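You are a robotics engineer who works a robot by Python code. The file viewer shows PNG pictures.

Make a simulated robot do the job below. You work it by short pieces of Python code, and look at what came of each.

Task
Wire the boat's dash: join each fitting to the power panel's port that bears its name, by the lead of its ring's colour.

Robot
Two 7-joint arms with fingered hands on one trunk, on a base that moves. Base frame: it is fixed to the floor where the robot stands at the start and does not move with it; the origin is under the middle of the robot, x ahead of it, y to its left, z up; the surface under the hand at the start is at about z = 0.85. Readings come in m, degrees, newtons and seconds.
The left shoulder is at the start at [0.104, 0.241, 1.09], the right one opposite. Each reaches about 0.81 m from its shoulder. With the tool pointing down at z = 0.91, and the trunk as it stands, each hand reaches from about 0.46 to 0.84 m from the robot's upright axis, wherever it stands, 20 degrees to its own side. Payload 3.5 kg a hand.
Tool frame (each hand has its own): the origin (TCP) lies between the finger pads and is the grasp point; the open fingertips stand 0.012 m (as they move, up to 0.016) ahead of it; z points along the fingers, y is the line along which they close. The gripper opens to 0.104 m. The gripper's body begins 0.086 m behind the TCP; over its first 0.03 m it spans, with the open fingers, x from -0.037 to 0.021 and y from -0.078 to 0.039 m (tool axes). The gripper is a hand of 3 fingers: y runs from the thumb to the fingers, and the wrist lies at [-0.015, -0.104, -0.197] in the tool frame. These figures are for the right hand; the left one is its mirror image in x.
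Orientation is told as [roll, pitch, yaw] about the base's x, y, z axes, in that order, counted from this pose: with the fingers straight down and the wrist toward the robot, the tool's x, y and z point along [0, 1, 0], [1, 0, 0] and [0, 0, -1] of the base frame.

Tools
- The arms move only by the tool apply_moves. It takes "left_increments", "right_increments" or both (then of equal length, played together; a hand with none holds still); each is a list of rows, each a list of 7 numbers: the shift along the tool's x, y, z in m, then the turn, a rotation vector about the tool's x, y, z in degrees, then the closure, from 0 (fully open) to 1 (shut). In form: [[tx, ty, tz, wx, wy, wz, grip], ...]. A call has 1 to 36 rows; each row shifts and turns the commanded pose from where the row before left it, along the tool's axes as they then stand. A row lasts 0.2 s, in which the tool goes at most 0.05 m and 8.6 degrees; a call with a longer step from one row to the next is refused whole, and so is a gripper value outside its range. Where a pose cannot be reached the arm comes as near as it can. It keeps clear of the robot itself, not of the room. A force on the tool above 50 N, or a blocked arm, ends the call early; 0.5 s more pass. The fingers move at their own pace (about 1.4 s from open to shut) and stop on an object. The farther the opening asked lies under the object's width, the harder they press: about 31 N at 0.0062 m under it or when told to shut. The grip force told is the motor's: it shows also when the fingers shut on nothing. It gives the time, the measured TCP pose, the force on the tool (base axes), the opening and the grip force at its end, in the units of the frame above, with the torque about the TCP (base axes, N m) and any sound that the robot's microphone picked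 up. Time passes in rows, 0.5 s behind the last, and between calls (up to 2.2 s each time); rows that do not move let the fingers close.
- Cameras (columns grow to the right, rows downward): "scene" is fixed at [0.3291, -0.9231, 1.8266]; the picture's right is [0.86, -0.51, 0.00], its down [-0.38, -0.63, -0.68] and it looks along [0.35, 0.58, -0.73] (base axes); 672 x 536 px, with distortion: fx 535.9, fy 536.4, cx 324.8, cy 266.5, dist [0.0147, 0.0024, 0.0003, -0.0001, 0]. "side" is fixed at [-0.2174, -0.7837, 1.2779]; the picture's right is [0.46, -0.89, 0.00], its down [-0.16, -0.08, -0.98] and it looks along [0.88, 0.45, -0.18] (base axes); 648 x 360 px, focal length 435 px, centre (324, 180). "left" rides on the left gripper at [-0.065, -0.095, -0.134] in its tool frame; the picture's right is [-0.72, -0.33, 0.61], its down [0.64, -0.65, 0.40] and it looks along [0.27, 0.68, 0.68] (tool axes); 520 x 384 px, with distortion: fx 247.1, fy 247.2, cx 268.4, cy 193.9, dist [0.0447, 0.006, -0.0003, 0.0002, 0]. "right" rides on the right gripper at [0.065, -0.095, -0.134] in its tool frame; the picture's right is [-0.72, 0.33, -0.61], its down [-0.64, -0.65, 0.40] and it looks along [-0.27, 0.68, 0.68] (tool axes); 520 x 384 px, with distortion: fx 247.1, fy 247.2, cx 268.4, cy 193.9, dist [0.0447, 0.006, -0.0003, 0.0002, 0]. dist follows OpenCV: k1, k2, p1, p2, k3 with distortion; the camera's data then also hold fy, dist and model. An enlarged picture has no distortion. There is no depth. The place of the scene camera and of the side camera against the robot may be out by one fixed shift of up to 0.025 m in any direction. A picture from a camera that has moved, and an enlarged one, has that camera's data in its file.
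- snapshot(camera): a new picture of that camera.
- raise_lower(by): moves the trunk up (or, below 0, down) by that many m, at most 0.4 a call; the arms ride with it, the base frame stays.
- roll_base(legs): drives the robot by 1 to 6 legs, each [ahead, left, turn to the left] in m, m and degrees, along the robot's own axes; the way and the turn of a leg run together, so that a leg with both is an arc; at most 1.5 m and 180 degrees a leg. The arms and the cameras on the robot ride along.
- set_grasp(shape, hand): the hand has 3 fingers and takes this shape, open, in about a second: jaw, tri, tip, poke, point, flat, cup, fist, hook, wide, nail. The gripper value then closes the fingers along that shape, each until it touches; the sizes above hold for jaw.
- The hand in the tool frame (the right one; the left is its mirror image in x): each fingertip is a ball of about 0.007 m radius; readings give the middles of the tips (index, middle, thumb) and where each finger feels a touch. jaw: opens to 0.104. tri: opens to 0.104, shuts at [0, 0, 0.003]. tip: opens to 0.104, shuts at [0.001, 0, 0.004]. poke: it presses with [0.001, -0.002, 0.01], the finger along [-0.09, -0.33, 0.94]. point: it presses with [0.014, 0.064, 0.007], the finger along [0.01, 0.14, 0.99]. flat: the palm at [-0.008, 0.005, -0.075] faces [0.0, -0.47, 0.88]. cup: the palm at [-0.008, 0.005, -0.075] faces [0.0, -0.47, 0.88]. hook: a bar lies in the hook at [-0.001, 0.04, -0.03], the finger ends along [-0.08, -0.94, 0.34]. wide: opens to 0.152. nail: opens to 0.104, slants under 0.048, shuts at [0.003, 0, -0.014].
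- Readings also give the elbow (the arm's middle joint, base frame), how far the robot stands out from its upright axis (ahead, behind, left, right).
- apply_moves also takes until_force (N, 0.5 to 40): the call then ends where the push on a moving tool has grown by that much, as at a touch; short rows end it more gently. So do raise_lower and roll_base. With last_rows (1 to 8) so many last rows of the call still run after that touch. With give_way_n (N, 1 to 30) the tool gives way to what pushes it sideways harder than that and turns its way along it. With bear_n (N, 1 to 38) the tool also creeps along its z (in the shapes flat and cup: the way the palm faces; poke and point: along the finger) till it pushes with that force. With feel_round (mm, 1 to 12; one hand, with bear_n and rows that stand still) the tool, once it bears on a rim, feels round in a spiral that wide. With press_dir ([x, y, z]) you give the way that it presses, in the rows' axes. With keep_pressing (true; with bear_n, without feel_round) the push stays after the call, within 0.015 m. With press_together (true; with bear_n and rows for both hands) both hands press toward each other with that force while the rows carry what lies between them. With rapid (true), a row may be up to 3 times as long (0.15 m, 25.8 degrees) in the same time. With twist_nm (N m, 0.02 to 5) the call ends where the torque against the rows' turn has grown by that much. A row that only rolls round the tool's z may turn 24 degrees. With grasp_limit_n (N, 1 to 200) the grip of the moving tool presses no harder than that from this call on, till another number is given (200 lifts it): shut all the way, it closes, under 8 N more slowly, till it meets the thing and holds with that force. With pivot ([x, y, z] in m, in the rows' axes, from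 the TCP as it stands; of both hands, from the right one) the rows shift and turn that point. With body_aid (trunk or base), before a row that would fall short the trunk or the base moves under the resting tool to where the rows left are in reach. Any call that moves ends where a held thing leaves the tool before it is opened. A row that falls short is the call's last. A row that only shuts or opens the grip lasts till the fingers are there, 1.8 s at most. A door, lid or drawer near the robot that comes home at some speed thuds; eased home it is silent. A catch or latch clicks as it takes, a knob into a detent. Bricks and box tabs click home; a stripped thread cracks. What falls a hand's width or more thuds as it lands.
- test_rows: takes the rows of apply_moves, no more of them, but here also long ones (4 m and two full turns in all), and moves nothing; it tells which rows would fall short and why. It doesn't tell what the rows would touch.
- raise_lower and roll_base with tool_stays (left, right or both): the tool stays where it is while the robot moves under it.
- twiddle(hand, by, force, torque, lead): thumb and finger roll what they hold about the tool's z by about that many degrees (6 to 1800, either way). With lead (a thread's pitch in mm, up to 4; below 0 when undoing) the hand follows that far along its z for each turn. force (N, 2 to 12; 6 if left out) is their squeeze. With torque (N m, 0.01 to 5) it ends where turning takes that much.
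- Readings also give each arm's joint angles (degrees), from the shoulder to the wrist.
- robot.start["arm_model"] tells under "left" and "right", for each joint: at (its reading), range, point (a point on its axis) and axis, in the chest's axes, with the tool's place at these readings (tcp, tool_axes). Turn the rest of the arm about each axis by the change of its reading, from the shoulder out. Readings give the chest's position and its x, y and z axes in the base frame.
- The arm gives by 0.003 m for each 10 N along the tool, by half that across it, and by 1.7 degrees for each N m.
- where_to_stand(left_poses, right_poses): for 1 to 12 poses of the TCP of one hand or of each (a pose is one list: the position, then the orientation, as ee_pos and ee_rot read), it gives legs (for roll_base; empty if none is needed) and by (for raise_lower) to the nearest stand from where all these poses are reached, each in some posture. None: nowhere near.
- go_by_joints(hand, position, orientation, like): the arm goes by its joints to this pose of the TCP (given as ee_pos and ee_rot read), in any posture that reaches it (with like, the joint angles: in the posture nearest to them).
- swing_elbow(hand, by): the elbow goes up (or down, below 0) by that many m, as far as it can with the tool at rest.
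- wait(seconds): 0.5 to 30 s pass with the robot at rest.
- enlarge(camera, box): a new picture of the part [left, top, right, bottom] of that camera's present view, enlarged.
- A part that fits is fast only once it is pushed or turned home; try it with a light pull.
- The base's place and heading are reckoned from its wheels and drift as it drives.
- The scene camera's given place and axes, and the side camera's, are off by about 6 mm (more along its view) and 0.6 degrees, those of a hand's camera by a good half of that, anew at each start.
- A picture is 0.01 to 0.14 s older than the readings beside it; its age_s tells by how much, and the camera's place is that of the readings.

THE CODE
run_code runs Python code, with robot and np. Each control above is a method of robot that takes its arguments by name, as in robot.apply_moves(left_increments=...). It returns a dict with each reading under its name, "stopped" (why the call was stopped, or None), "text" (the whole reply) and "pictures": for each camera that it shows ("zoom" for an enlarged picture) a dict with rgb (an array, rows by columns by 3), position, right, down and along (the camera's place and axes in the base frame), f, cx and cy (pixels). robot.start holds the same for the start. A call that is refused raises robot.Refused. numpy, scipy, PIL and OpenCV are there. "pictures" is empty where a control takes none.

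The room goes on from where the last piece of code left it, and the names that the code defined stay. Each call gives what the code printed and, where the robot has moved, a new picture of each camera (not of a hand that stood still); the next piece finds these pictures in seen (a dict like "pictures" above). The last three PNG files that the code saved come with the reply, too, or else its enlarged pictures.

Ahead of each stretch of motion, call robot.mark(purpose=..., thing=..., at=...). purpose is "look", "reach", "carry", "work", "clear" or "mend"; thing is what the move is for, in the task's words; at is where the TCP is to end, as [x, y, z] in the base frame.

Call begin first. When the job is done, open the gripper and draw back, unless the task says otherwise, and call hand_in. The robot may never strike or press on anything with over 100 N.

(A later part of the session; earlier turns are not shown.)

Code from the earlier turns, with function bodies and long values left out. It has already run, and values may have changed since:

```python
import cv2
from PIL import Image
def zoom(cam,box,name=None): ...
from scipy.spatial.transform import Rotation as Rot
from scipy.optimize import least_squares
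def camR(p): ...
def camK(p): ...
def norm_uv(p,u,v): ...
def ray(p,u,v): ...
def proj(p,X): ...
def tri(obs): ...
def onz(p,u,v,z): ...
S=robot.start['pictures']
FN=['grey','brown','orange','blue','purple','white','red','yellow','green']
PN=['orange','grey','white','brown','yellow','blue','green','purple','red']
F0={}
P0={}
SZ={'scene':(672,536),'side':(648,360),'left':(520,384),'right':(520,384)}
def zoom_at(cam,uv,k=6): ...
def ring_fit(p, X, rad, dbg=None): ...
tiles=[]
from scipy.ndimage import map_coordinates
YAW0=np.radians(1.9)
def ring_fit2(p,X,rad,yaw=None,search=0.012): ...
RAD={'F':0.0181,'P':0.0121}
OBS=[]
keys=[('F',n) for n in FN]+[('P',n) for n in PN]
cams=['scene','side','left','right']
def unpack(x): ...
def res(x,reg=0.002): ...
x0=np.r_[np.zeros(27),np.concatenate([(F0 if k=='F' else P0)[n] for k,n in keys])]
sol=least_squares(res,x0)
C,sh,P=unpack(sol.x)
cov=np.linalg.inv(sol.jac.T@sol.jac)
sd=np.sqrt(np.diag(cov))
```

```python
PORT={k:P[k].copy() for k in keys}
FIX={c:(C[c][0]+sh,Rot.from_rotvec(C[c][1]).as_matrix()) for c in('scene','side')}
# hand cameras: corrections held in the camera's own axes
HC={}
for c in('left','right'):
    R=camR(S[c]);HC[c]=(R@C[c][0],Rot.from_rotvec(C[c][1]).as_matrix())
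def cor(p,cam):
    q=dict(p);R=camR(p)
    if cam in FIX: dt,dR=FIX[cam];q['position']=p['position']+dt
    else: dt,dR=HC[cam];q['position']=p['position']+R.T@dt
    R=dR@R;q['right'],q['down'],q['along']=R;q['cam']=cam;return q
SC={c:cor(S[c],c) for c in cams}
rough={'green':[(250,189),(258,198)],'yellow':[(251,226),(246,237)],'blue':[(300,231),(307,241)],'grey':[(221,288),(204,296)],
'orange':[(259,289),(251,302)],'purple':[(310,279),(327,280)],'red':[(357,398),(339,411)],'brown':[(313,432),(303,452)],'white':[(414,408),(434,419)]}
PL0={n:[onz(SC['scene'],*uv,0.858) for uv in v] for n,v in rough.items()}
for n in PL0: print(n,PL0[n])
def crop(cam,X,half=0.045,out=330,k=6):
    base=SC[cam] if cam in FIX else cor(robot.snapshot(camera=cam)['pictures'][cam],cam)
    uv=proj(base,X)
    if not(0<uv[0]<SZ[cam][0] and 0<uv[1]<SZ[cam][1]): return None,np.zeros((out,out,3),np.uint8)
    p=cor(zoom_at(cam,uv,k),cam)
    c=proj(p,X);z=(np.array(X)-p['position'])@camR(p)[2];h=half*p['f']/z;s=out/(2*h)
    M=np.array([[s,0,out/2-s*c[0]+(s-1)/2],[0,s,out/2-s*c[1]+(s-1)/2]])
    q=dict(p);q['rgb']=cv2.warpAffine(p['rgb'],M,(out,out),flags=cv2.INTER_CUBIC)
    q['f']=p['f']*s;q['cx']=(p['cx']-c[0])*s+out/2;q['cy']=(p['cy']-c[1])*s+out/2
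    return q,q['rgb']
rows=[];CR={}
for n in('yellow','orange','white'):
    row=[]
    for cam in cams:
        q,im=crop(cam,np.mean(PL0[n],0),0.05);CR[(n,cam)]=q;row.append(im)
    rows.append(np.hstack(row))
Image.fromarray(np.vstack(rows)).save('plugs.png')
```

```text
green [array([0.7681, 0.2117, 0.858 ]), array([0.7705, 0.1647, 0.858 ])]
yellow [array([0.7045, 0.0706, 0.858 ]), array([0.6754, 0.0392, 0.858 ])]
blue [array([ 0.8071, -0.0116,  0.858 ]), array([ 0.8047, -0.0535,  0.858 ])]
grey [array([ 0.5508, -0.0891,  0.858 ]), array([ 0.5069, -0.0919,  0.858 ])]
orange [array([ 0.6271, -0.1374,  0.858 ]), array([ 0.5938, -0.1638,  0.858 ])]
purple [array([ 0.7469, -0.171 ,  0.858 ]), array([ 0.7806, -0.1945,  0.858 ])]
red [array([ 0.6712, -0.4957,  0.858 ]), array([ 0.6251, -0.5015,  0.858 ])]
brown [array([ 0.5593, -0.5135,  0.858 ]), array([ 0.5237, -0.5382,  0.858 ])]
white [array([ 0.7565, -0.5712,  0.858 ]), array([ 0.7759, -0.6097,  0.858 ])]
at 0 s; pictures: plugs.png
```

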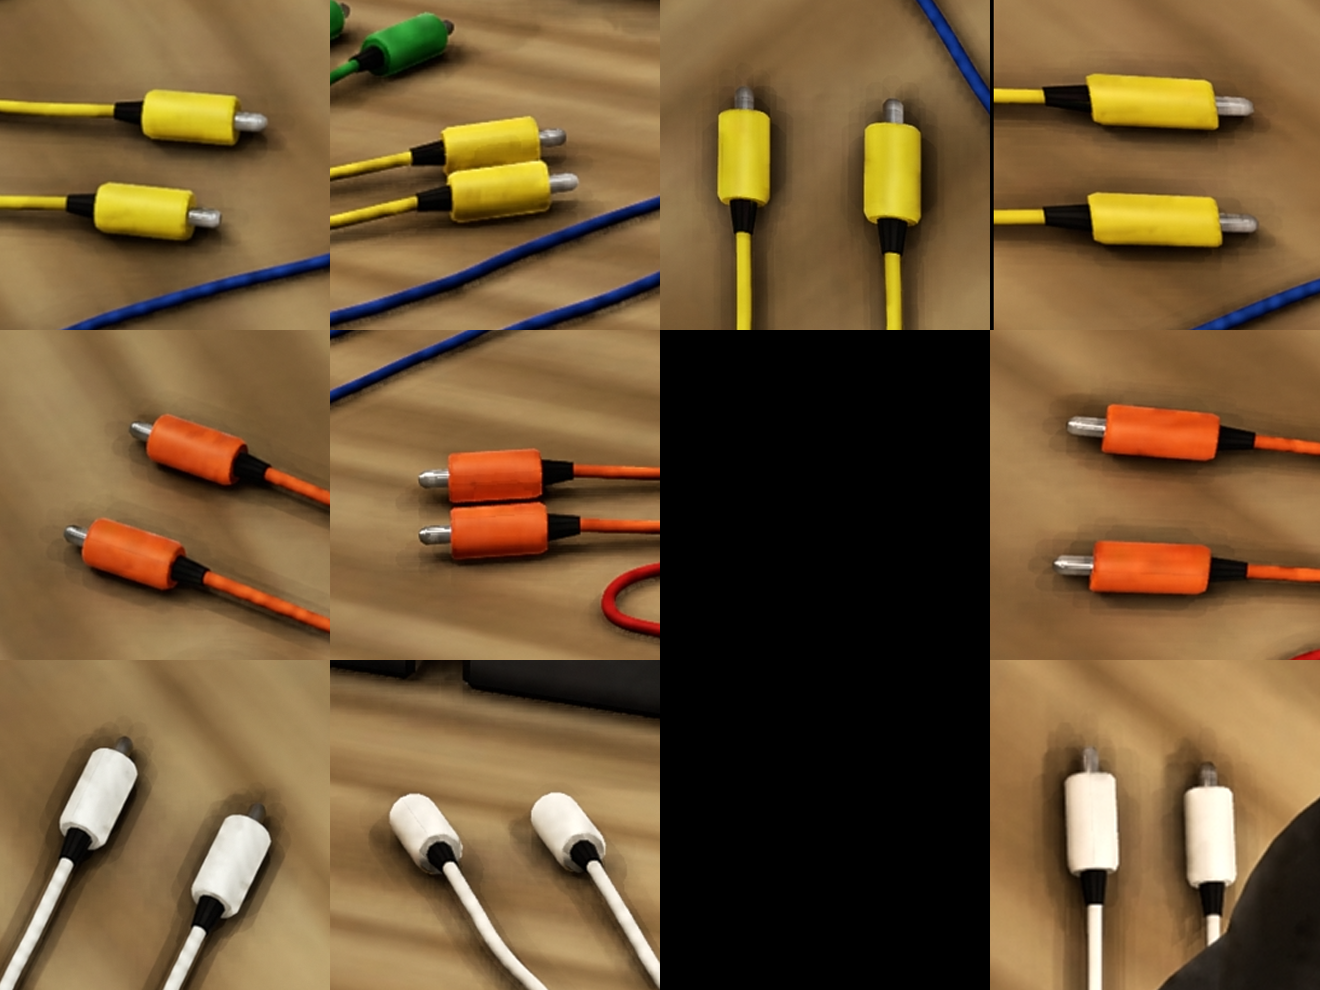

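```python
def T(n,d): 
    X,e=tri([(CR[(n,c)],*uv) for c,uv in d.items()]);print(X,np.round(e,4));return X
a=T('yellow',dict(scene=(267,123),side=(236,137),left=(84,87),right=(263,107)))
b=T('yellow',dict(scene=(115,111),side=(82,157),left=(83,232),right=(55,96)))
print(np.linalg.norm(a-b))
a=T('orange',dict(scene=(130,99),side=(88,148),right=(77,96)))
b=T('orange',dict(scene=(267,143),side=(243,139),right=(264,110)))
print(np.linalg.norm(a-b))
z=(a[2]+b[2])/2
q=CR[('orange','side')]
def alongaxis(q,u,v,a,b):
    o,d=ray(q,u,v);e=(b-a)/np.linalg.norm(b-a);st=np.linalg.lstsq(np.c_[e,-d],o-a,rcond=None)[0];return st[0],np.linalg.norm(a+st[0]*e-o-st[1]*d)
for uv in((88,148),(119,147),(212,143),(243,139),(165,120),(165,171),(105,139),(105,157),(280,134),(280,147)): print(uv,np.round(alongaxis(q,*uv,a,b),4))
# table edges, top view
def topview(p,z,x0=0.35,x1=1.1,y0=-1.0,y1=0.45,res=0.001):
    xs=np.arange(x1,x0,-res);ys=np.arange(y1,y0,-res);Y,X=np.meshgrid(ys,xs)
    Pw=np.c_[X.ravel(),Y.ravel(),np.full(X.size,z)]
    Xc=(Pw-p['position'])@camR(p).T;xn=Xc[:,0]/Xc[:,2];yn=Xc[:,1]/Xc[:,2]
    if p.get('dist') is not None:
        d=p['dist'];r2=xn**2+yn**2;k=1+d[0]*r2+d[1]*r2**2;xn,yn=xn*k,yn*k
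    U=(xn*p['f']+p['cx']-.5).reshape(X.shape).astype(np.float32);V=(yn*p.get('fy',p['f'])+p['cy']-.5).reshape(X.shape).astype(np.float32)
    U[(Xc[:,2]<0.02).reshape(X.shape)]=-10
    return cv2.remap(p['rgb'],U,V,cv2.INTER_CUBIC)
def grid(im,x0=0.35,x1=1.1,y0=-1.0,y1=0.45,res=0.001,step=0.1):
    im=im.copy()
    for x in np.arange(np.ceil(x0/step)*step,x1,step):
        r=int(round((x1-x)/res));cv2.line(im,(0,r),(14,r),(0,255,255),1);cv2.putText(im,'%.2f'%x,(16,r+4),0,0.4,(0,255,255),1)
        for y in np.arange(np.ceil(y0/step)*step,y1,step): cv2.drawMarker(im,(int(round((y1-y)/res)),r),(0,255,255),cv2.MARKER_CROSS,5,1)
    for y in np.arange(np.ceil(y0/step)*step,y1,step):
        c=int(round((y1-y)/res));cv2.putText(im,'%.2f'%y,(c-16,12),0,0.4,(0,255,255),1)
    return im
Image.fromarray(grid(topview(SC['scene'],z-0.008))).save('top.png')
```

```text
[0.7258 0.0587 0.8554] [0.0001 0.0001 0.0001 0.0001]
[0.6881 0.0866 0.856 ] [0.0004 0.0001 0.0003 0.0001]
0.04691220557876814
[ 0.6131 -0.1196  0.8565] [0.0004 0.0003 0.0001]
[ 0.6416 -0.1568  0.8563] [0.0002 0.0001 0.0001]
0.04693854871913182
(88, 148) [-0.0003  0.0002]
(119, 147) [0.0091 0.0001]
(212, 143) [0.0374 0.0006]
(243, 139) [0.0469 0.0001]
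(165, 120) [0.0233 0.0073]
(165, 171) [0.0229 0.0082]
(105, 139) [0.0049 0.0026]
(105, 157) [0.0048 0.0028]
(280, 134) [0.0583 0.0009]
(280, 147) [0.0582 0.003 ]
at 0 s; pictures: top.png
```

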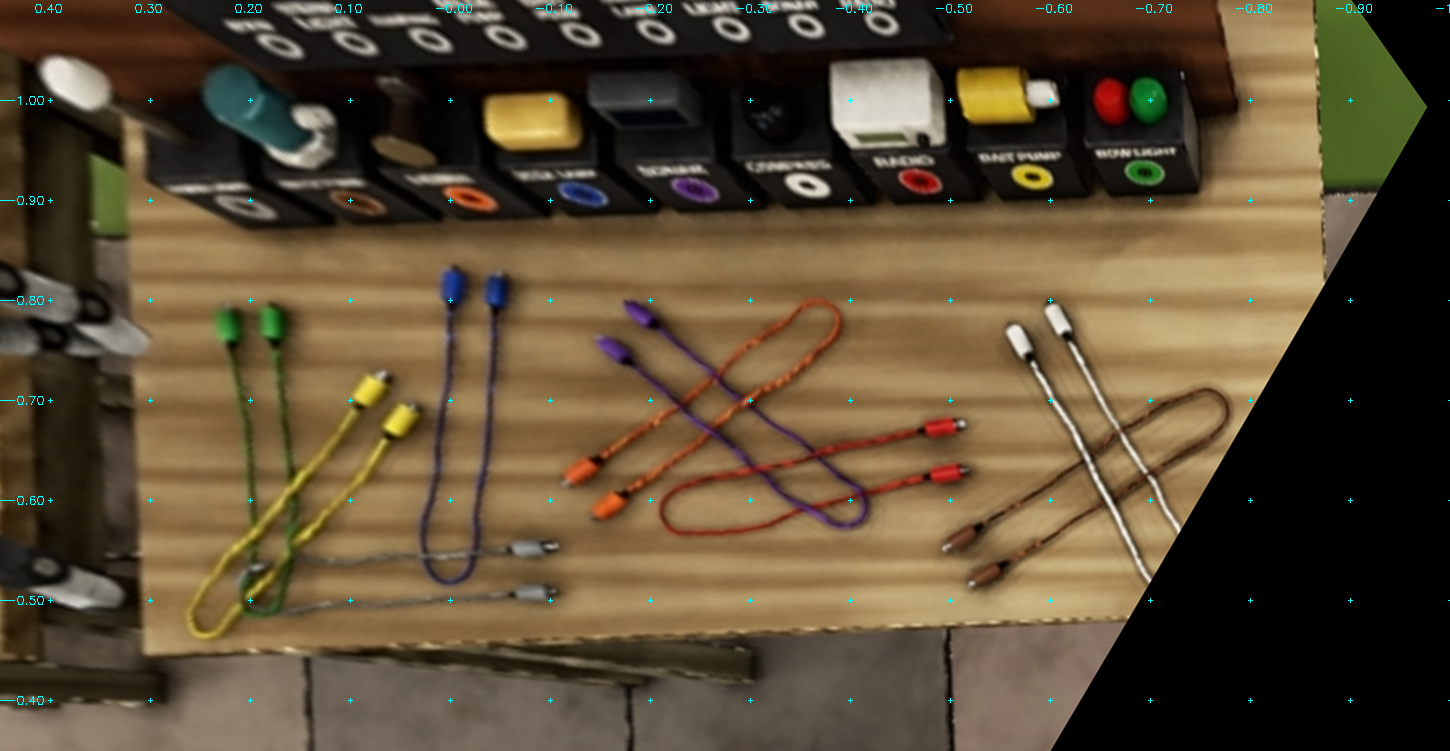

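```python
p=zoom('scene',[80,60,260,210])
p=zoom('scene',[0,200,260,536])
p=zoom('side',[0,0,330,360])
```

```text
at 0 s; pictures: 160_zoom.png, 161_zoom.png, 162_zoom.png
```

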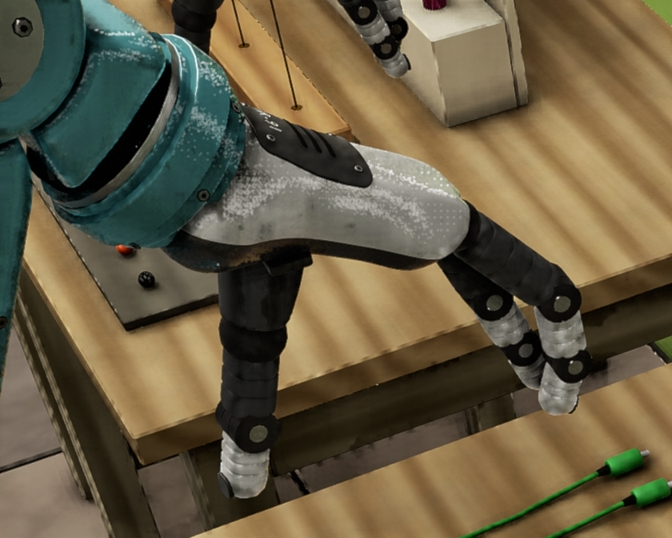

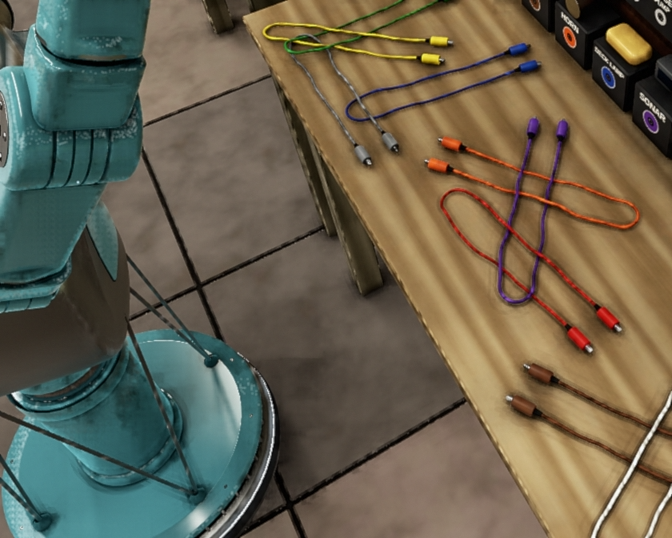

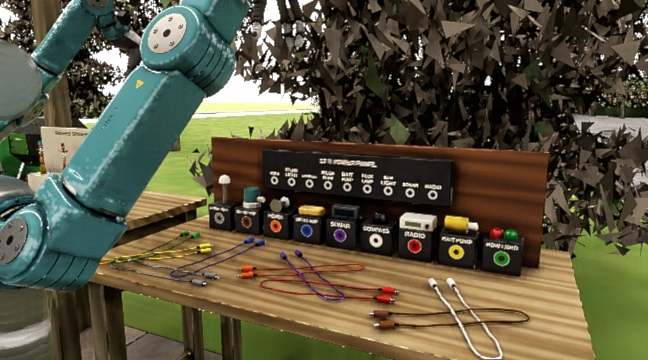

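```python
R0=np.array([[0,1,0],[1,0,0],[0,0,-1.]]).T
def rpy2R(r): return Rot.from_euler('xyz',r,degrees=True).as_matrix()@R0
def R2rpy(R): return Rot.from_matrix(R@R0.T).as_euler('xyz',degrees=True)
UP=np.array([0,0,1.])
def adir(deg): return np.array([np.cos(np.radians(deg)),np.sin(np.radians(deg)),0])
def graspR(hand,ang,tilt):
    a=adir(ang);t=np.radians(tilt);z=np.sin(t)*a-np.cos(t)*UP
    y=np.cross(UP,a)*(1 if hand=='right' else -1);return np.c_[np.cross(y,z),y,z]
AM=robot.start['arm_model']
def _rot(ax,t):
    K=np.array([[0,-ax[2],ax[1]],[ax[2],0,-ax[0]],[-ax[1],ax[0],0]]);return np.eye(3)+np.sin(t)*K+(1-np.cos(t))*K@K
MD={}
for h in('left','right'):
    m=AM[h];ax=np.array(m['axis']);ax/=np.linalg.norm(ax,axis=1)[:,None]
    Rt=np.array(m['tool_axes']).T;U,_,V=np.linalg.svd(Rt)
    MD[h]=dict(at=np.array(m['at']),ax=ax,pt=np.array(m['point']),tcp=np.array(m['tcp']),Rt=U@V,lo=np.array(m['range'])[:,0],hi=np.array(m['range'])[:,1])
def fk(h,q,jac=False):
    m=MD[h];R=np.eye(3);t=np.zeros(3);A=[];Pt=[]
    for i in range(7):
        A.append(R@m['ax'][i]);Pt.append(R@m['pt'][i]+t)
        Ri=_rot(m['ax'][i],np.radians(q[i]-m['at'][i]));t=R@(m['pt'][i]-Ri@m['pt'][i])+t;R=R@Ri
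    p=R@m['tcp']+t;Rr=R@m['Rt'];A=np.array(A);Pt=np.array(Pt)
    if jac: return p,Rr,np.r_[np.cross(A,p-Pt).T,A.T],Pt
    return p,Rr,Pt
def ik(h,p,R,q0,it=80,null=0.05):
    m=MD[h];q=np.array(q0,float);mid=(m['lo']+m['hi'])/2;half=(m['hi']-m['lo'])/2
    for k in range(it):
        pp,RR,J,_=fk(h,q,True);e=np.r_[p-pp,0.25*Rot.from_matrix(R@RR.T).as_rotvec()]
        J=J*np.array([1,1,1,.25,.25,.25])[:,None]
        if np.linalg.norm(e)<3e-4 and k>12: break
        Ji=J.T@np.linalg.inv(J@J.T+2e-4*np.eye(6));s=(q-mid)/half
        dq=Ji@e+(np.eye(7)-np.linalg.pinv(J)@J)@(-null*s**5*3)
        dq*=min(1,0.35/np.abs(dq).max());q=np.clip(q+np.degrees(dq),m['lo'],m['hi'])
    return q,float(np.linalg.norm(e))
DY=2.18
def pose_list(p,R): return [float(v) for v in np.r_[p,R2rpy(R)]]
def ins_pose(h,k,tilt=30): return PORT[k]-adir(DY)*0.02,graspR(h,DY,tilt)
ANG0={'green':3,'yellow':-37,'blue':-1,'grey':-90,'orange':127,'purple':55,'red':-86,'brown':125,'white':27}
for h,name,ns in(('right','purple',['purple']),('left','purple',['purple']),('right','red',['red']),('left','orange',['orange']),('left','brown',['brown']),('right','grey',['grey']),('left','blue',['blue']),('right','blue',['blue'])):
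    L=[]
    for n in ns:
        L+=[pose_list(X,graspR(h,ANG0[n],30)) for X in PL0[n]]+[pose_list(*ins_pose(h,(k,n))) for k in'FP']
    r=robot.where_to_stand(**{h+'_poses':L});print(h,name,r['text'])
```

```text
right purple legs: [[0.375, -0.075, 0.0]]
by: 0.1
left purple legs: [[0.3, -0.375, 0.0], [0.0, 0.0, -15.0]]
by: 0.1
right red legs: [[0.375, -0.225, 0.0]]
by: 0.2
left orange legs: [[0.225, -0.075, 0.0], [0.0, 0.0, -15.0]]
by: 0.0
left brown legs: [[0.225, -0.225, 0.0], [0.0, 0.0, -60.0]]
by: 0.0
right grey legs: [[0.225, 0.075, 0.0], [0.0, 0.0, 30.0]]
by: 0.2
left blue legs: [[0.375, -0.225, 0.0]]
by: 0.1
right blue legs: [[0.225, -0.15, 0.0], [0.0, 0.0, 15.0]]
by: 0.0
at 0 s; pictures: scene, side
```

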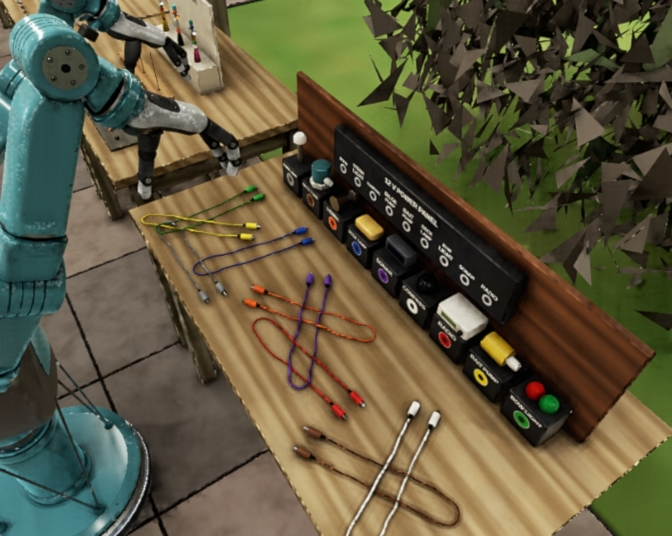

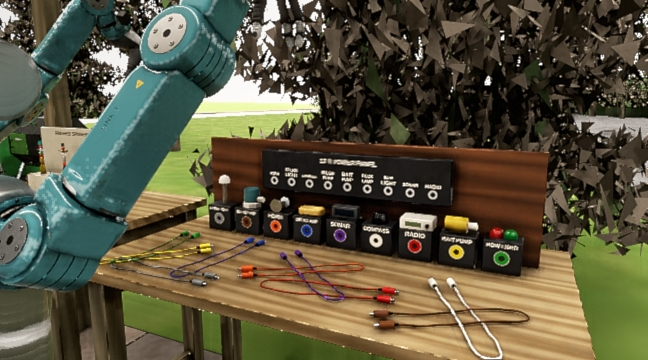

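```python
def chest(bx,by,hd=0,dz=0,tilt=13.5):
    Rz=Rot.from_euler('z',hd,degrees=True).as_matrix()
    return np.array([bx,by,0])+Rz@np.array([0.36*np.sin(np.radians(tilt)),0,1.094+dz]),Rz@Rot.from_euler('y',tilt,degrees=True).as_matrix()
def solve(h,p,R,ch,seeds):
    c,Rc=ch;out=[]
    for s in seeds:
        q,e=ik(h,Rc.T@(p-c),Rc.T@R,s)
        if e<2e-3:
            m=MD[h];mg=np.minimum(q-m['lo'],m['hi']-q).min();el=Rc@fk(h,q)[2][3]+c
            out.append((mg,q,el))
    return out
for h in('left','right'): print(h,MD[h]['ax'].round(2).tolist())
ch=chest(0.22,-0.28,0,0.1)
rng=np.random.default_rng(0)
for h in('left','right'):
    y=-0.28+(0.15 if h=='left' else -0.15)
    for nm,p,ang in(('F',[0.865,y,0.89],2),('P',[0.915,y,1.02],2),('t90',[0.65,y,0.857],90 if h=='left' else -90),('t130',[0.6,y,0.857],130 if h=='left' else -130),('t-50',[0.72,y,0.857],-50 if h=='left' else 50)):
        seeds=[rng.uniform(MD[h]['lo']*.7+MD[h]['hi']*.3,MD[h]['hi']*.7+MD[h]['lo']*.3) for _ in range(8)]
        o=sorted(solve(h,np.array(p),graspR(h,ang,35),ch,seeds),key=lambda t:-t[0])
        print(h,nm)
        for mg,q,el in o[:5]: print('   ',round(mg),q.round(),el.round(2))
```

```text
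left [[0.0, -1.0, 0.0], [-0.74, 0.0, 0.67], [-0.67, -0.09, -0.74], [0.63, -0.59, -0.5], [-0.13, 0.55, -0.83], [-0.39, -0.79, -0.47], [-0.77, 0.0, 0.64]]
right [[0.0, -1.0, 0.0], [0.96, 0.0, -0.27], [0.24, -0.47, 0.85], [-0.97, -0.05, 0.25], [0.24, 0.12, 0.96], [-0.08, 0.99, -0.1], [0.77, 0.0, -0.64]]
left F
    56 [ 69.  40. -63.  88.  74. -44. -63.] [0.53 0.14 1.06]
    56 [ 59.  34. -45.  88.  67. -55. -68.] [0.52 0.11 1.02]
    53 [  74.   42.  -70.   88. -103.   40.  119.] [0.54 0.14 1.08]
    46 [ 50.  23. -25.  88.  57. -68. -76.] [0.51 0.07 0.98]
    7 [ 118.   32. -140.   88.   12.    5.   42.] [0.59 0.1  1.23]
left P
    55 [ 84.  34. -57.  78. -99.  60. 115.] [0.58 0.11 1.12]
    45 [ 75.  27. -39.  78.  70. -70. -68.] [0.58 0.08 1.08]
    41 [ 73.  24. -33.  78.  66. -74. -70.] [0.58 0.07 1.07]
    40 [ 72.  23. -31.  78.  65. -75. -70.] [0.58 0.06 1.06]
    28 [ 67.  11. -12.  78.  49. -87. -78.] [0.58 0.01 1.04]
left t90
    12 [ 10. -11. -35. 121. -56. -96.  -0.] [ 0.33 -0.11  0.89]
    12 [ 10. -11. -34. 121. -57. -95.  -1.] [ 0.33 -0.11  0.9 ]
    11 [  9. -12. -34. 121. -57. -94.  -1.] [ 0.32 -0.12  0.9 ]
    6 [  6. -17. -31. 121. -61. -89.  -5.] [ 0.31 -0.14  0.9 ]
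    4 [  5. -19. -30. 121. -61. -87.  -6.] [ 0.31 -0.15  0.91]
left t130
    0 [  14.  -23.  -30.  108.  -77. -115.   23.] [ 0.35 -0.17  0.92]
    0 [  14.  -23.  -31.  108.  -77. -115.   23.] [ 0.35 -0.17  0.92]
    0 [  14.  -23.  -30.  108.  -77. -115.   23.] [ 0.35 -0.17  0.92]
    0 [  14.  -23.  -30.  108.  -78. -114.   23.] [ 0.35 -0.17  0.92]
left t-50
    52 [ 78.  51. -85.  92. -56.  59.  50.] [0.52 0.18 1.1 ]
    46 [ 63.  47. -62.  92. -69.  69.  56.] [0.5  0.17 1.05]
    38 [ 54.  43. -47.  92. -78.  77.  58.] [0.49 0.15 1.02]
    11 [  39.   21.  -13.   92. -102.  104.   58.] [0.47 0.06 0.95]
    9 [  39.   20.  -11.   92.   76. -106. -122.] [0.47 0.06 0.94]
right F
    58 [ 71.  41. -66.  86.  82. -43. -71.] [ 0.54 -0.7   1.07]
    58 [ 60.  35. -47.  86.  73. -55. -74.] [ 0.53 -0.68  1.03]
    52 [ 91.  43. -95.  86. -82.  28. 109.] [ 0.56 -0.71  1.13]
    44 [  96.   43. -103.   86.  104.  -24.  -73.] [ 0.56 -0.7   1.15]
    33 [ 103.   41. -114.   86.  -65.   18.  102.] [ 0.57 -0.7   1.18]
right P
    61 [ 97.  38. -80.  75. 101. -49. -73.] [ 0.58 -0.68  1.17]
    60 [ 95.  37. -75.  75.  98. -51. -73.] [ 0.58 -0.68  1.16]
    60 [ 93.  37. -72.  75. -84.  53. 108.] [ 0.58 -0.68  1.15]
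    59 [ 92.  36. -70.  75. -85.  54. 108.] [ 0.58 -0.68  1.15]
    45 [ 77.  28. -41.  75.  75. -70. -74.] [ 0.58 -0.64  1.09]
right t90
    13 [ 10. -10. -35. 121. -56. -96.  -0.] [ 0.33 -0.45  0.89]
    10 [  9. -13. -34. 121. -58. -93.  -2.] [ 0.32 -0.44  0.9 ]
    10 [  9. -13. -33. 121. -58. -93.  -2.] [ 0.32 -0.44  0.9 ]
    5 [  5. -18. -30. 121. -61. -88.  -5.] [ 0.31 -0.41  0.91]
    4 [  5. -19. -30. 121. -62. -86.  -6.] [ 0.3  -0.41  0.91]
right t130
    0 [  14.  -23.  -31.  108.  -77. -115.   23.] [ 0.35 -0.39  0.92]
    0 [  14.  -23.  -31.  108.  -77. -115.   23.] [ 0.35 -0.39  0.92]
    0 [  14.  -22.  -31.  108.  103.  115. -157.] [ 0.35 -0.39  0.92]
right t-50
    52 [ 76.  50. -81.  92. -58.  60.  51.] [ 0.52 -0.73  1.09]
    48 [ 66.  48. -66.  92. -67.  67.  55.] [ 0.5  -0.73  1.06]
    46 [  63.   48.  -62.   92.  111.  -69. -124.] [ 0.5  -0.73  1.06]
    43 [ 59.  46. -56.  92. -72.  72.  57.] [ 0.5  -0.72  1.04]
    7 [ 114.   40. -140.   92.   -9.   43.   18.] [ 0.57 -0.7   1.21]
at 0 s; pictures: none, as the robot has not moved
```

```python
ST=dict(robot.start)
def cur(h): return np.array(ST[h+'_ee_pos'],float),rpy2R(ST[h+'_ee_rot'])
def row_to(p0,R0_,p1,R1,g): return [float(v) for v in np.r_[R0_.T@(p1-p0),np.degrees(Rot.from_matrix(R0_.T@R1).as_rotvec()),g]]
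p0,Rc=cur('left')
Rg=graspR('left',0,45)
for z in(0.9,1.0,1.15,1.3,1.5):
    for x in(0.74,0.78,0.82,0.86,0.92):
        r=robot.test_rows(left_increments=[row_to(p0,Rc,np.array([x,0.137,z]),Rg,0)])
        print(z,x,r['text'].replace('\n',' | ')[:330])
```

```text
0.9 0.74 every row is in reach | left fingertips at the last pose, as now bent (base frame): [[0.738, 0.079, 0.894], [0.75, 0.078, 0.905], [0.741, 0.196, 0.899]]
0.9 0.78 every row is in reach | left fingertips at the last pose, as now bent (base frame): [[0.778, 0.079, 0.894], [0.79, 0.078, 0.905], [0.781, 0.196, 0.899]]
0.9 0.82 left hand would fall short: row 1 (row 1: the arm is stretched; short by 0.007 m and 2.0 degrees; the last pose is in reach with the trunk moved by -0.15 m; with body_aid the robot looks for a place from which the rows are in reach) | left fingertips at the last pose, as now bent (base frame): [[0.818, 0.079, 0.894], [0.83, 0.07
0.9 0.86 left hand would fall short: row 1 (row 1: the arm is stretched; short by 0.062 m and 12.0 degrees; the last pose is in reach with the trunk moved by -0.15 m; with body_aid the robot looks for a place from which the rows are in reach) | left fingertips at the last pose, as now bent (base frame): [[0.858, 0.079, 0.894], [0.87, 0.0
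0.9 0.92 left hand would fall short: row 1 (row 1: the arm is stretched; short by 0.15 m and 28.0 degrees; no clear posture reaches the last pose from here; it does with the base 0.1 m ahead and 0.0 to the left and the trunk moved by -0.15; with body_aid the robot looks for a place from which the rows are in reach) | left fingertips at t
1.0 0.74 every row is in reach | left fingertips at the last pose, as now bent (base frame): [[0.738, 0.079, 0.994], [0.75, 0.078, 1.005], [0.741, 0.196, 0.999]]
1.0 0.78 every row is in reach | left fingertips at the last pose, as now bent (base frame): [[0.778, 0.079, 0.994], [0.79, 0.078, 1.005], [0.781, 0.196, 0.999]]
1.0 0.82 left hand would fall short: row 1 (row 1: the arm is stretched; short by 0.01 m and 2.0 degrees; the last pose is in reach with the trunk moved by -0.05 m; with body_aid the robot looks for a place from which the rows are in reach) | left fingertips at the last pose, as now bent (base frame): [[0.818, 0.079, 0.994], [0.83, 0.078
1.0 0.86 left hand would fall short: row 1 (row 1: the arm is stretched; short by 0.066 m and 15.0 degrees; no clear posture reaches the last pose from here; it does with the base 0.1 m ahead and 0.0 to the left; with body_aid the robot looks for a place from which the rows are in reach) | left fingertips at the last pose, as now bent (b
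1.0 0.92 left hand would fall short: row 1 (row 1: the arm is stretched; short by 0.156 m and 33.0 degrees; no clear posture reaches the last pose from here; it does with the base 0.2 m ahead and 0.0 to the left; with body_aid the robot looks for a place from which the rows are in reach) | left fingertips at the last pose, as now bent (b
1.15 0.74 every row is in reach | left fingertips at the last pose, as now bent (base frame): [[0.738, 0.079, 1.144], [0.75, 0.078, 1.155], [0.741, 0.196, 1.149]]
1.15 0.78 left hand would fall short: row 1 (row 1: the arm is stretched; short by 0.004 m and 1.0 degrees; no clear posture reaches the last pose from here; it does with the base 0.1 m ahead and 0.0 to the left; it does with the tool turned by [0.0, -15.0, 0.0] degrees about the base axes; with body_aid the robot looks for a place from w
1.15 0.82 left hand would fall short: row 1 (row 1: the arm is stretched; short by 0.056 m and 18.0 degrees; no clear posture reaches the last pose from here; it does with the base 0.1 m ahead and 0.0 to the left; with body_aid the robot looks for a place from which the rows are in reach) | left fingertips at the last pose, as now bent (b
1.15 0.86 left hand would fall short: row 1 (row 1: the arm is stretched; short by 0.113 m and 33.0 degrees; no clear posture reaches the last pose from here; it does with the base 0.2 m ahead and 0.0 to the left; with body_aid the robot looks for a place from which the rows are in reach) | left fingertips at the last pose, as now bent (b
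1.15 0.92 left hand would fall short: row 1 (row 1: the arm is stretched; short by 0.197 m and 49.0 degrees; no clear posture reaches the last pose from here; it does with the base 0.2 m ahead and 0.0 to the left; with body_aid the robot looks for a place from which the rows are in reach) | left fingertips at the last pose, as now bent (b
1.3 0.74 left hand would fall short: row 1 (row 1: the arm is stretched; short by 0.044 m and 23.0 degrees; the last pose is in reach with the trunk moved by 0.3 m; with body_aid the robot looks for a place from which the rows are in reach) | left fingertips at the last pose, as now bent (base frame): [[0.738, 0.079, 1.294], [0.75, 0.078
1.3 0.78 left hand would fall short: row 1 (row 1: the arm is stretched; short by 0.093 m and 40.0 degrees; no clear posture reaches the last pose from here; it does with the base 0.1 m ahead and 0.0 to the left and the trunk moved by 0.15; with body_aid the robot looks for a place from which the rows are in reach) | left fingertips at t
1.3 0.82 left hand would fall short: row 1 (row 1: the arm is stretched; short by 0.14 m and 52.0 degrees; no clear posture reaches the last pose from here; it does with the base 0.2 m ahead and 0.0 to the left; with body_aid the robot looks for a place from which the rows are in reach) | left fingertips at the last pose, as now bent (ba
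1.3 0.86 left hand would fall short: row 1 (row 1: the arm is stretched; short by 0.194 m and 62.0 degrees; no clear posture reaches the last pose from here; it does with the base 0.2 m ahead and 0.0 to the left and the trunk moved by 0.15; with body_aid the robot looks for a place from which the rows are in reach) | left fingertips at t
1.3 0.92 left hand would fall short: row 1 (row 1: the arm is stretched; short by 0.269 m and 74.0 degrees; no clear posture reaches the last pose from here; it does with the base 0.3 m ahead and 0.0 to the left; with body_aid the robot looks for a place from which the rows are in reach) | left fingertips at the last pose, as now bent (b
1.5 0.74 left hand would fall short: row 1 (row 1: the arm is stretched; short by 0.215 m and 76.0 degrees; no clear posture reaches the last pose from here; it does with the base 0.2 m ahead and 0.0 to the left and the trunk moved by 0.15; with body_aid the robot looks for a place from which the rows are in reach) | left fingertips at t
1.5 0.78 left hand would fall short: row 1 (row 1: the arm is stretched; short by 0.247 m and 80.0 degrees; no clear posture reaches the last pose from here; it does with the base 0.2 m ahead and 0.0 to the left and the trunk moved by 0.3; with body_aid the robot looks for a place from which the rows are in reach) | left fingertips at th
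1.5 0.82 left hand would fall short: row 1 (row 1: the arm is stretched; short by 0.279 m and 82.0 degrees; no clear posture reaches the last pose from here; it does with the base 0.2 m ahead and 0.0 to the left and the trunk moved by 0.3; with body_aid the robot looks for a place from which the rows are in reach) | left fingertips at th
1.5 0.86 left hand would fall short: row 1 (row 1: the arm is stretched; short by 0.313 m and 84.0 degrees; no clear posture reaches the last pose from here; it does with the base 0.3 m ahead and 0.0 to the left and the trunk moved by 0.3; with body_aid the robot looks for a place from which the rows are in reach) | left fingertips at th
1.5 0.92 left hand would fall short: row 1 (row 1: the arm is stretched; short by 0.365 m and 86.0 degrees; no clear posture reaches the last pose from here; it does with the base 0.3 m ahead and 0.0 to the left and the trunk moved by 0.3; with body_aid the robot looks for a place from which the rows are in reach) | left fingertips at th
at 0 s; pictures: scene, side
```

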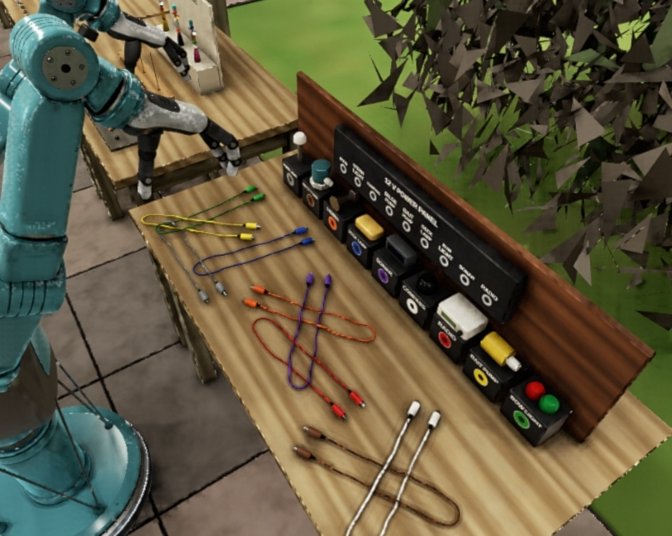

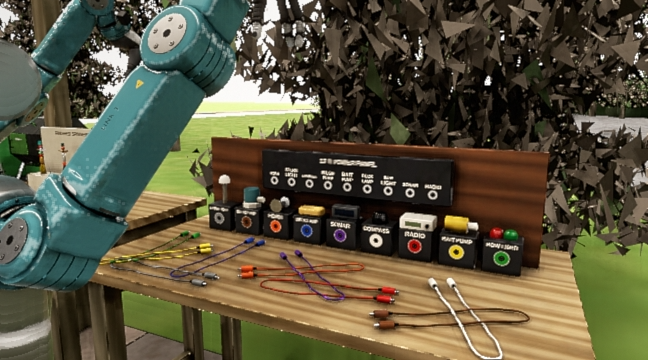

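```python
pz=cor(zoom('scene',[0,200,260,536]),'scene')
def axisdist(p,u,v):
    o,d=ray(p,u,v);t=-(o[:2]@d[:2])/(d[:2]@d[:2]);X=o+t*d;return X.round(3),round(float(np.hypot(*X[:2])),3)
for uv in((112,215),(128,262),(130,310),(122,350),(175,400),(280,420)): print(uv,axisdist(pz,*uv))
print('leg foot',onz(pz,370,292,0),onz(pz,385,283,0),onz(pz,330,236,0))
ps=cor(zoom('side',[0,130,160,300]),'side')
pr=cor(zoom('right',[150,250,450,384]),'right')
print('right leg foot',onz(SC['right'],325,312,0))
```

```text
(112, 215) (array([0.161, 0.03 , 0.805]), 0.164)
(128, 262) (array([0.145, 0.029, 0.695]), 0.148)
(130, 310) (array([0.109, 0.026, 0.586]), 0.112)
(122, 350) (array([0.067, 0.019, 0.504]), 0.069)
(175, 400) (array([0.085, 0.023, 0.285]), 0.088)
(280, 420) (array([0.223, 0.027, 0.02 ]), 0.225)
leg foot [ 0.5094  0.2327 -0.    ] [0.5503 0.2375 0.    ] [0.4839 0.4348 0.    ]
right leg foot [ 1.3069 -1.8003  0.    ]
at 0 s; pictures: 198_zoom.png, 199_zoom.png, 200_zoom.png
```

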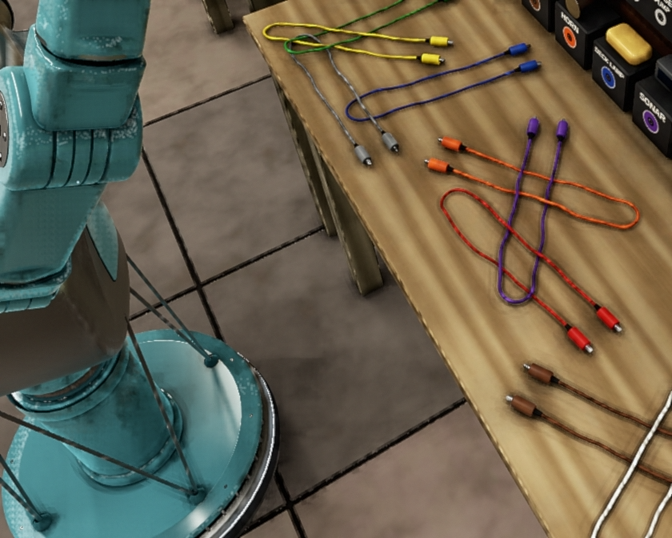

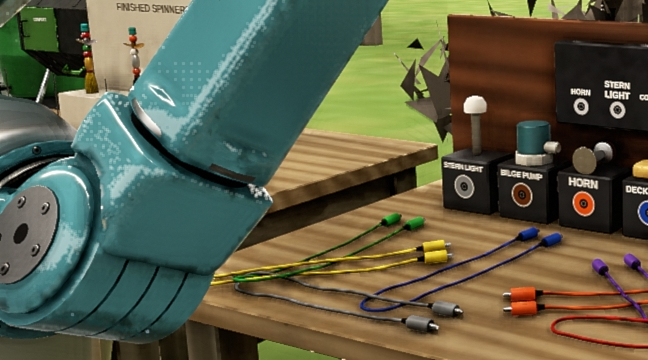

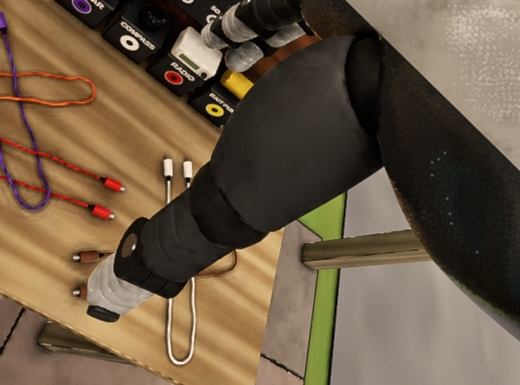

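```python
import time
def gR(hand,ang,tilt,rev=False):
    a=adir(ang);t=np.radians(tilt);z=np.sin(t)*a-np.cos(t)*UP
    y=np.cross(UP,a)*(1 if (hand=='right')!=rev else -1);return np.c_[np.cross(y,z),y,z]
def chest2(bx,by,hd,dz): return chest(bx,by,hd,dz,max(0,13.5-90*dz))
# closed-form style scan over the elbow's swivel
def arm_geo(h):
    m=MD[h];q=m['at'].copy();p,R,Pt=fk(h,q);w=R.T@(Pt[5]-p)
    ds=[];q4=np.arange(2,144.1,1.)
    for a in q4:
        q[3]=a;Pt=fk(h,q)[2];ds.append(np.linalg.norm(Pt[5]-Pt[1]))
    return w,q4,np.array(ds)
GEO={h:arm_geo(h) for h in MD}
print(GEO['right'][0],GEO['right'][2][[0,10,20,40,100,-1]])
def three(ax,Rt):
    # angles a,b,c (two branches) with exp(ax0 a)exp(ax1 b)exp(ax2 c)=Rt ; Rt: N,3,3
    w1,w2,w3=ax;v=Rt@w3
    A=w1@np.cross(w2,w3);B=w1@w3-(w1@w2)*(w2@w3);Cc=v@w1-(w1@w2)*(w2@w3);r=np.hypot(A,B);ph=np.arctan2(A,B)
    out=[]
    for s in(1,-1):
        b=ph+s*np.arccos(np.clip(Cc/r,-1,1));Rb=Rot.from_rotvec(np.outer(b,w2));u=Rb.apply(w3)
        up=u-np.outer(u@w1,w1);vp=v-np.outer(v@w1,w1);a=np.arctan2(np.cross(up,vp)@w1,(up*vp).sum(1))
        Rc=(Rot.from_rotvec(np.outer(a,w1))*Rb).inv()*Rot.from_matrix(Rt);c=Rc.as_rotvec()@w3
        out.append(np.degrees(np.c_[a,b,c]))
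    return out
wrap=lambda a:(a+180)%360-180
def segd(a,b,c,d,n=6):
    t=np.linspace(0,1,n)[:,None,None];P=a+(b-a)*t;e=d-c;s=np.clip(((P-c)@e)/(e@e),0,1)
    return np.linalg.norm(P-c-s[...,None]*e,axis=-1).min(0)
def allik(h,p,R,ch,N=48):
    c,Rc=ch;m=MD[h];p=Rc.T@(p-c);R=Rc.T@R;w,q4s,ds=GEO[h];W=p+R@w;Sh=m['pt'][1];d=np.linalg.norm(W-Sh)
    k=ds.argmax()
    if d>ds[k] or d<ds[-1]: return None
    q4=np.interp(-d,-ds[k:],q4s[k:]);R4=_rot(m['ax'][3],np.radians(q4-m['at'][3]))
    W0=R4@(m['pt'][5]-m['pt'][3])+m['pt'][3]-Sh;u=(W-Sh)/d
    Ra=Rot.align_vectors([u],[W0/np.linalg.norm(W0)])[0]
    Rs=(Rot.from_rotvec(np.outer(np.linspace(0,2*np.pi,N,endpoint=False),u))*Ra).as_matrix()
    El=Rs@(m['pt'][3]-Sh)+Sh
    Rw=np.transpose(Rs@R4,(0,2,1))@(R@m['Rt'].T)
    Q=[];E=[]
    for s in three(m['ax'][:3],Rs):
        for t in three(m['ax'][4:],Rw):
            Q.append(np.c_[wrap(s+m['at'][:3]),np.full(N,q4),wrap(t+m['at'][4:])]);E.append(El)
    Q=np.vstack(Q);E=np.vstack(E);mg=np.minimum(Q-m['lo'],m['hi']-Q).min(1)
    t0,t1=np.array([0,0,-0.4]),np.array([0,0,0.25])
    cl=np.minimum(segd(E,W,t0,t1),segd(W[None],(p-0.05*R[:,2])[None],t0,t1))
    return Q,mg,E@Rc.T+c,cl
def score(h,p,R,ch):
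    o=allik(h,np.array(p,float),R,ch)
    if o is None: return -99,None
    Q,mg,E,cl=o
    s=np.minimum.reduce([mg,(cl-0.19)*500,(E[:,2]-0.92)*500])
    i=s.argmax();return s[i],Q[i]
ys=np.arange(0.2,-0.81,-0.1)
def table(p,ang,tilt,bx,dz,hd=0,opts=(('left',0),('left',1),('right',0),('right',1))):
    for h,rev in opts:
        print('   %5s rev%d'%(h,rev),' '.join('%4d'%score(h,p,gR(h,ang,tilt,rev),chest2(bx-0.038*y,y,hd,dz))[0] for y in ys))
print('by           ',' '.join('%4.1f'%y for y in ys))
for n in ANG0:
    print(n,'pick');table(np.mean(PL0[n],0),ANG0[n],35,0.25,0.1)
for k in(('F','purple'),('P','yellow')):
    print(k);table(PORT[k]-adir(DY)*0.018,DY,35,0.25,0.1)
```

```text
[-0.0151 -0.1045 -0.1973] [0.5809 0.5828 0.5803 0.5621 0.41   0.2349]
by             0.2  0.1  0.0 -0.1 -0.2 -0.3 -0.4 -0.5 -0.6 -0.7 -0.8
green pick
    left rev0   47   41   40   45   58   62  -99  -99  -99  -99  -99
    left rev1    6   19   18   22   18   31   45   61   27  -99  -99
   right rev0   48   35   16  -99  -99  -99  -99  -99  -99  -99  -99
   right rev1   12  -11  -99  -99  -99  -99  -99  -99  -99  -99  -99
yellow pick
    left rev0   31   49   42   41   48   49   34  -99  -99  -99  -99
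    left rev1    6   17   17   15   11   15   25   42   52   28  -99
   right rev0   17   25   29   10  -12  -99  -99  -99  -99  -99  -99
   right rev1   15    3  -99  -99  -99  -99  -99  -99  -99  -99  -99
blue pick
    left rev0   -4   23   42   51   49   53   65   54  -99  -99  -99
    left rev1  -99  -99    0   18   20   24   20   33   47   63   21
   right rev0   54   50   52   36   17  -99  -99  -99  -99  -99  -99
   right rev1   24   22   13  -99  -99  -99  -99  -99  -99  -99  -99
grey pick
    left rev0  -10   16   35   37   30   31   29   22   20  -99  -99
    left rev1    2   -6  -13    1  -99  -99   11   29   41   48  -99
   right rev0  -99   -2  -15   -1  -11  -99  -99  -99  -99  -99  -99
   right rev1   16   22   19    4  -99  -99  -99  -99  -99  -99  -99
orange pick
    left rev0  -99  -99  -99   -6    7   16   11   11   13   25   40
    left rev1  -99  -99  -99  -99   19   22   21   17   16   22  -99
   right rev0   13   16   21   22   15  -99  -99  -99  -99  -99  -99
   right rev1   45   38   29   26   31   37   18   -3  -99  -99  -99
purple pick
    left rev0  -99  -99  -12   14   31   34   26   26   32   45   66
    left rev1  -99  -99  -99  -99  -99    3   14   13   16   20   30
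   right rev0  -99   32   42   50   40   23  -99  -99  -99  -99  -99
   right rev1   41   31   28   31   32   21    0  -99  -99  -99  -99
red pick
    left rev0  -99  -99  -99  -99  -99    3   28   44   41   33   28
    left rev1  -99  -99  -99  -99    0   20   29   16   10   11   21
   right rev0   54   37   22   13   11   14   17    8   -2  -99  -99
   right rev1  -99   24   13   13   14   14   10  -99  -99  -99  -99
brown pick
    left rev0  -99  -99  -99  -99  -99  -99  -23   -2    9   15    7
    left rev1  -99  -99  -99  -99  -99  -99  -99   16   30   27   23
   right rev0  -99  -99   28   17   17   24   29   34   22    0  -99
   right rev1  -99  -99   36   53   33   19   11   10   17   23   14
white pick
    left rev0  -99  -99  -99  -99  -99  -99    6   26   37   27   24
    left rev1  -99  -99  -99  -99  -99  -99  -99  -99   -1   14   15
   right rev0  -99  -99  -99  -99   44   59   53   50   51   35   16
   right rev1  -99   48   62   43   31   26   19   21   20    6  -99
('F', 'purple')
    left rev0  -99  -99  -99    5   29   46   59   61   69   53  -99
    left rev1  -99  -99  -99  -99  -99    7   24   24   25   27   40
   right rev0  -99   47   66   64   53   38   20  -99  -99  -99  -99
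   right rev1   40   28   28   26   20  -99  -99  -99  -99  -99  -99
('P', 'yellow')
    left rev0  -99  -99  -99  -99   24   42   56   63   59   36  -99
    left rev1  -99  -99  -99  -99  -99  -99   23   26   28   34   40
   right rev0  -99   22   52   58   47   33   12  -99  -99  -99  -99
   right rev1   42   34   31   28   16  -99  -99  -99  -99  -99  -99
at 0 s; pictures: none, as the robot has not moved
```

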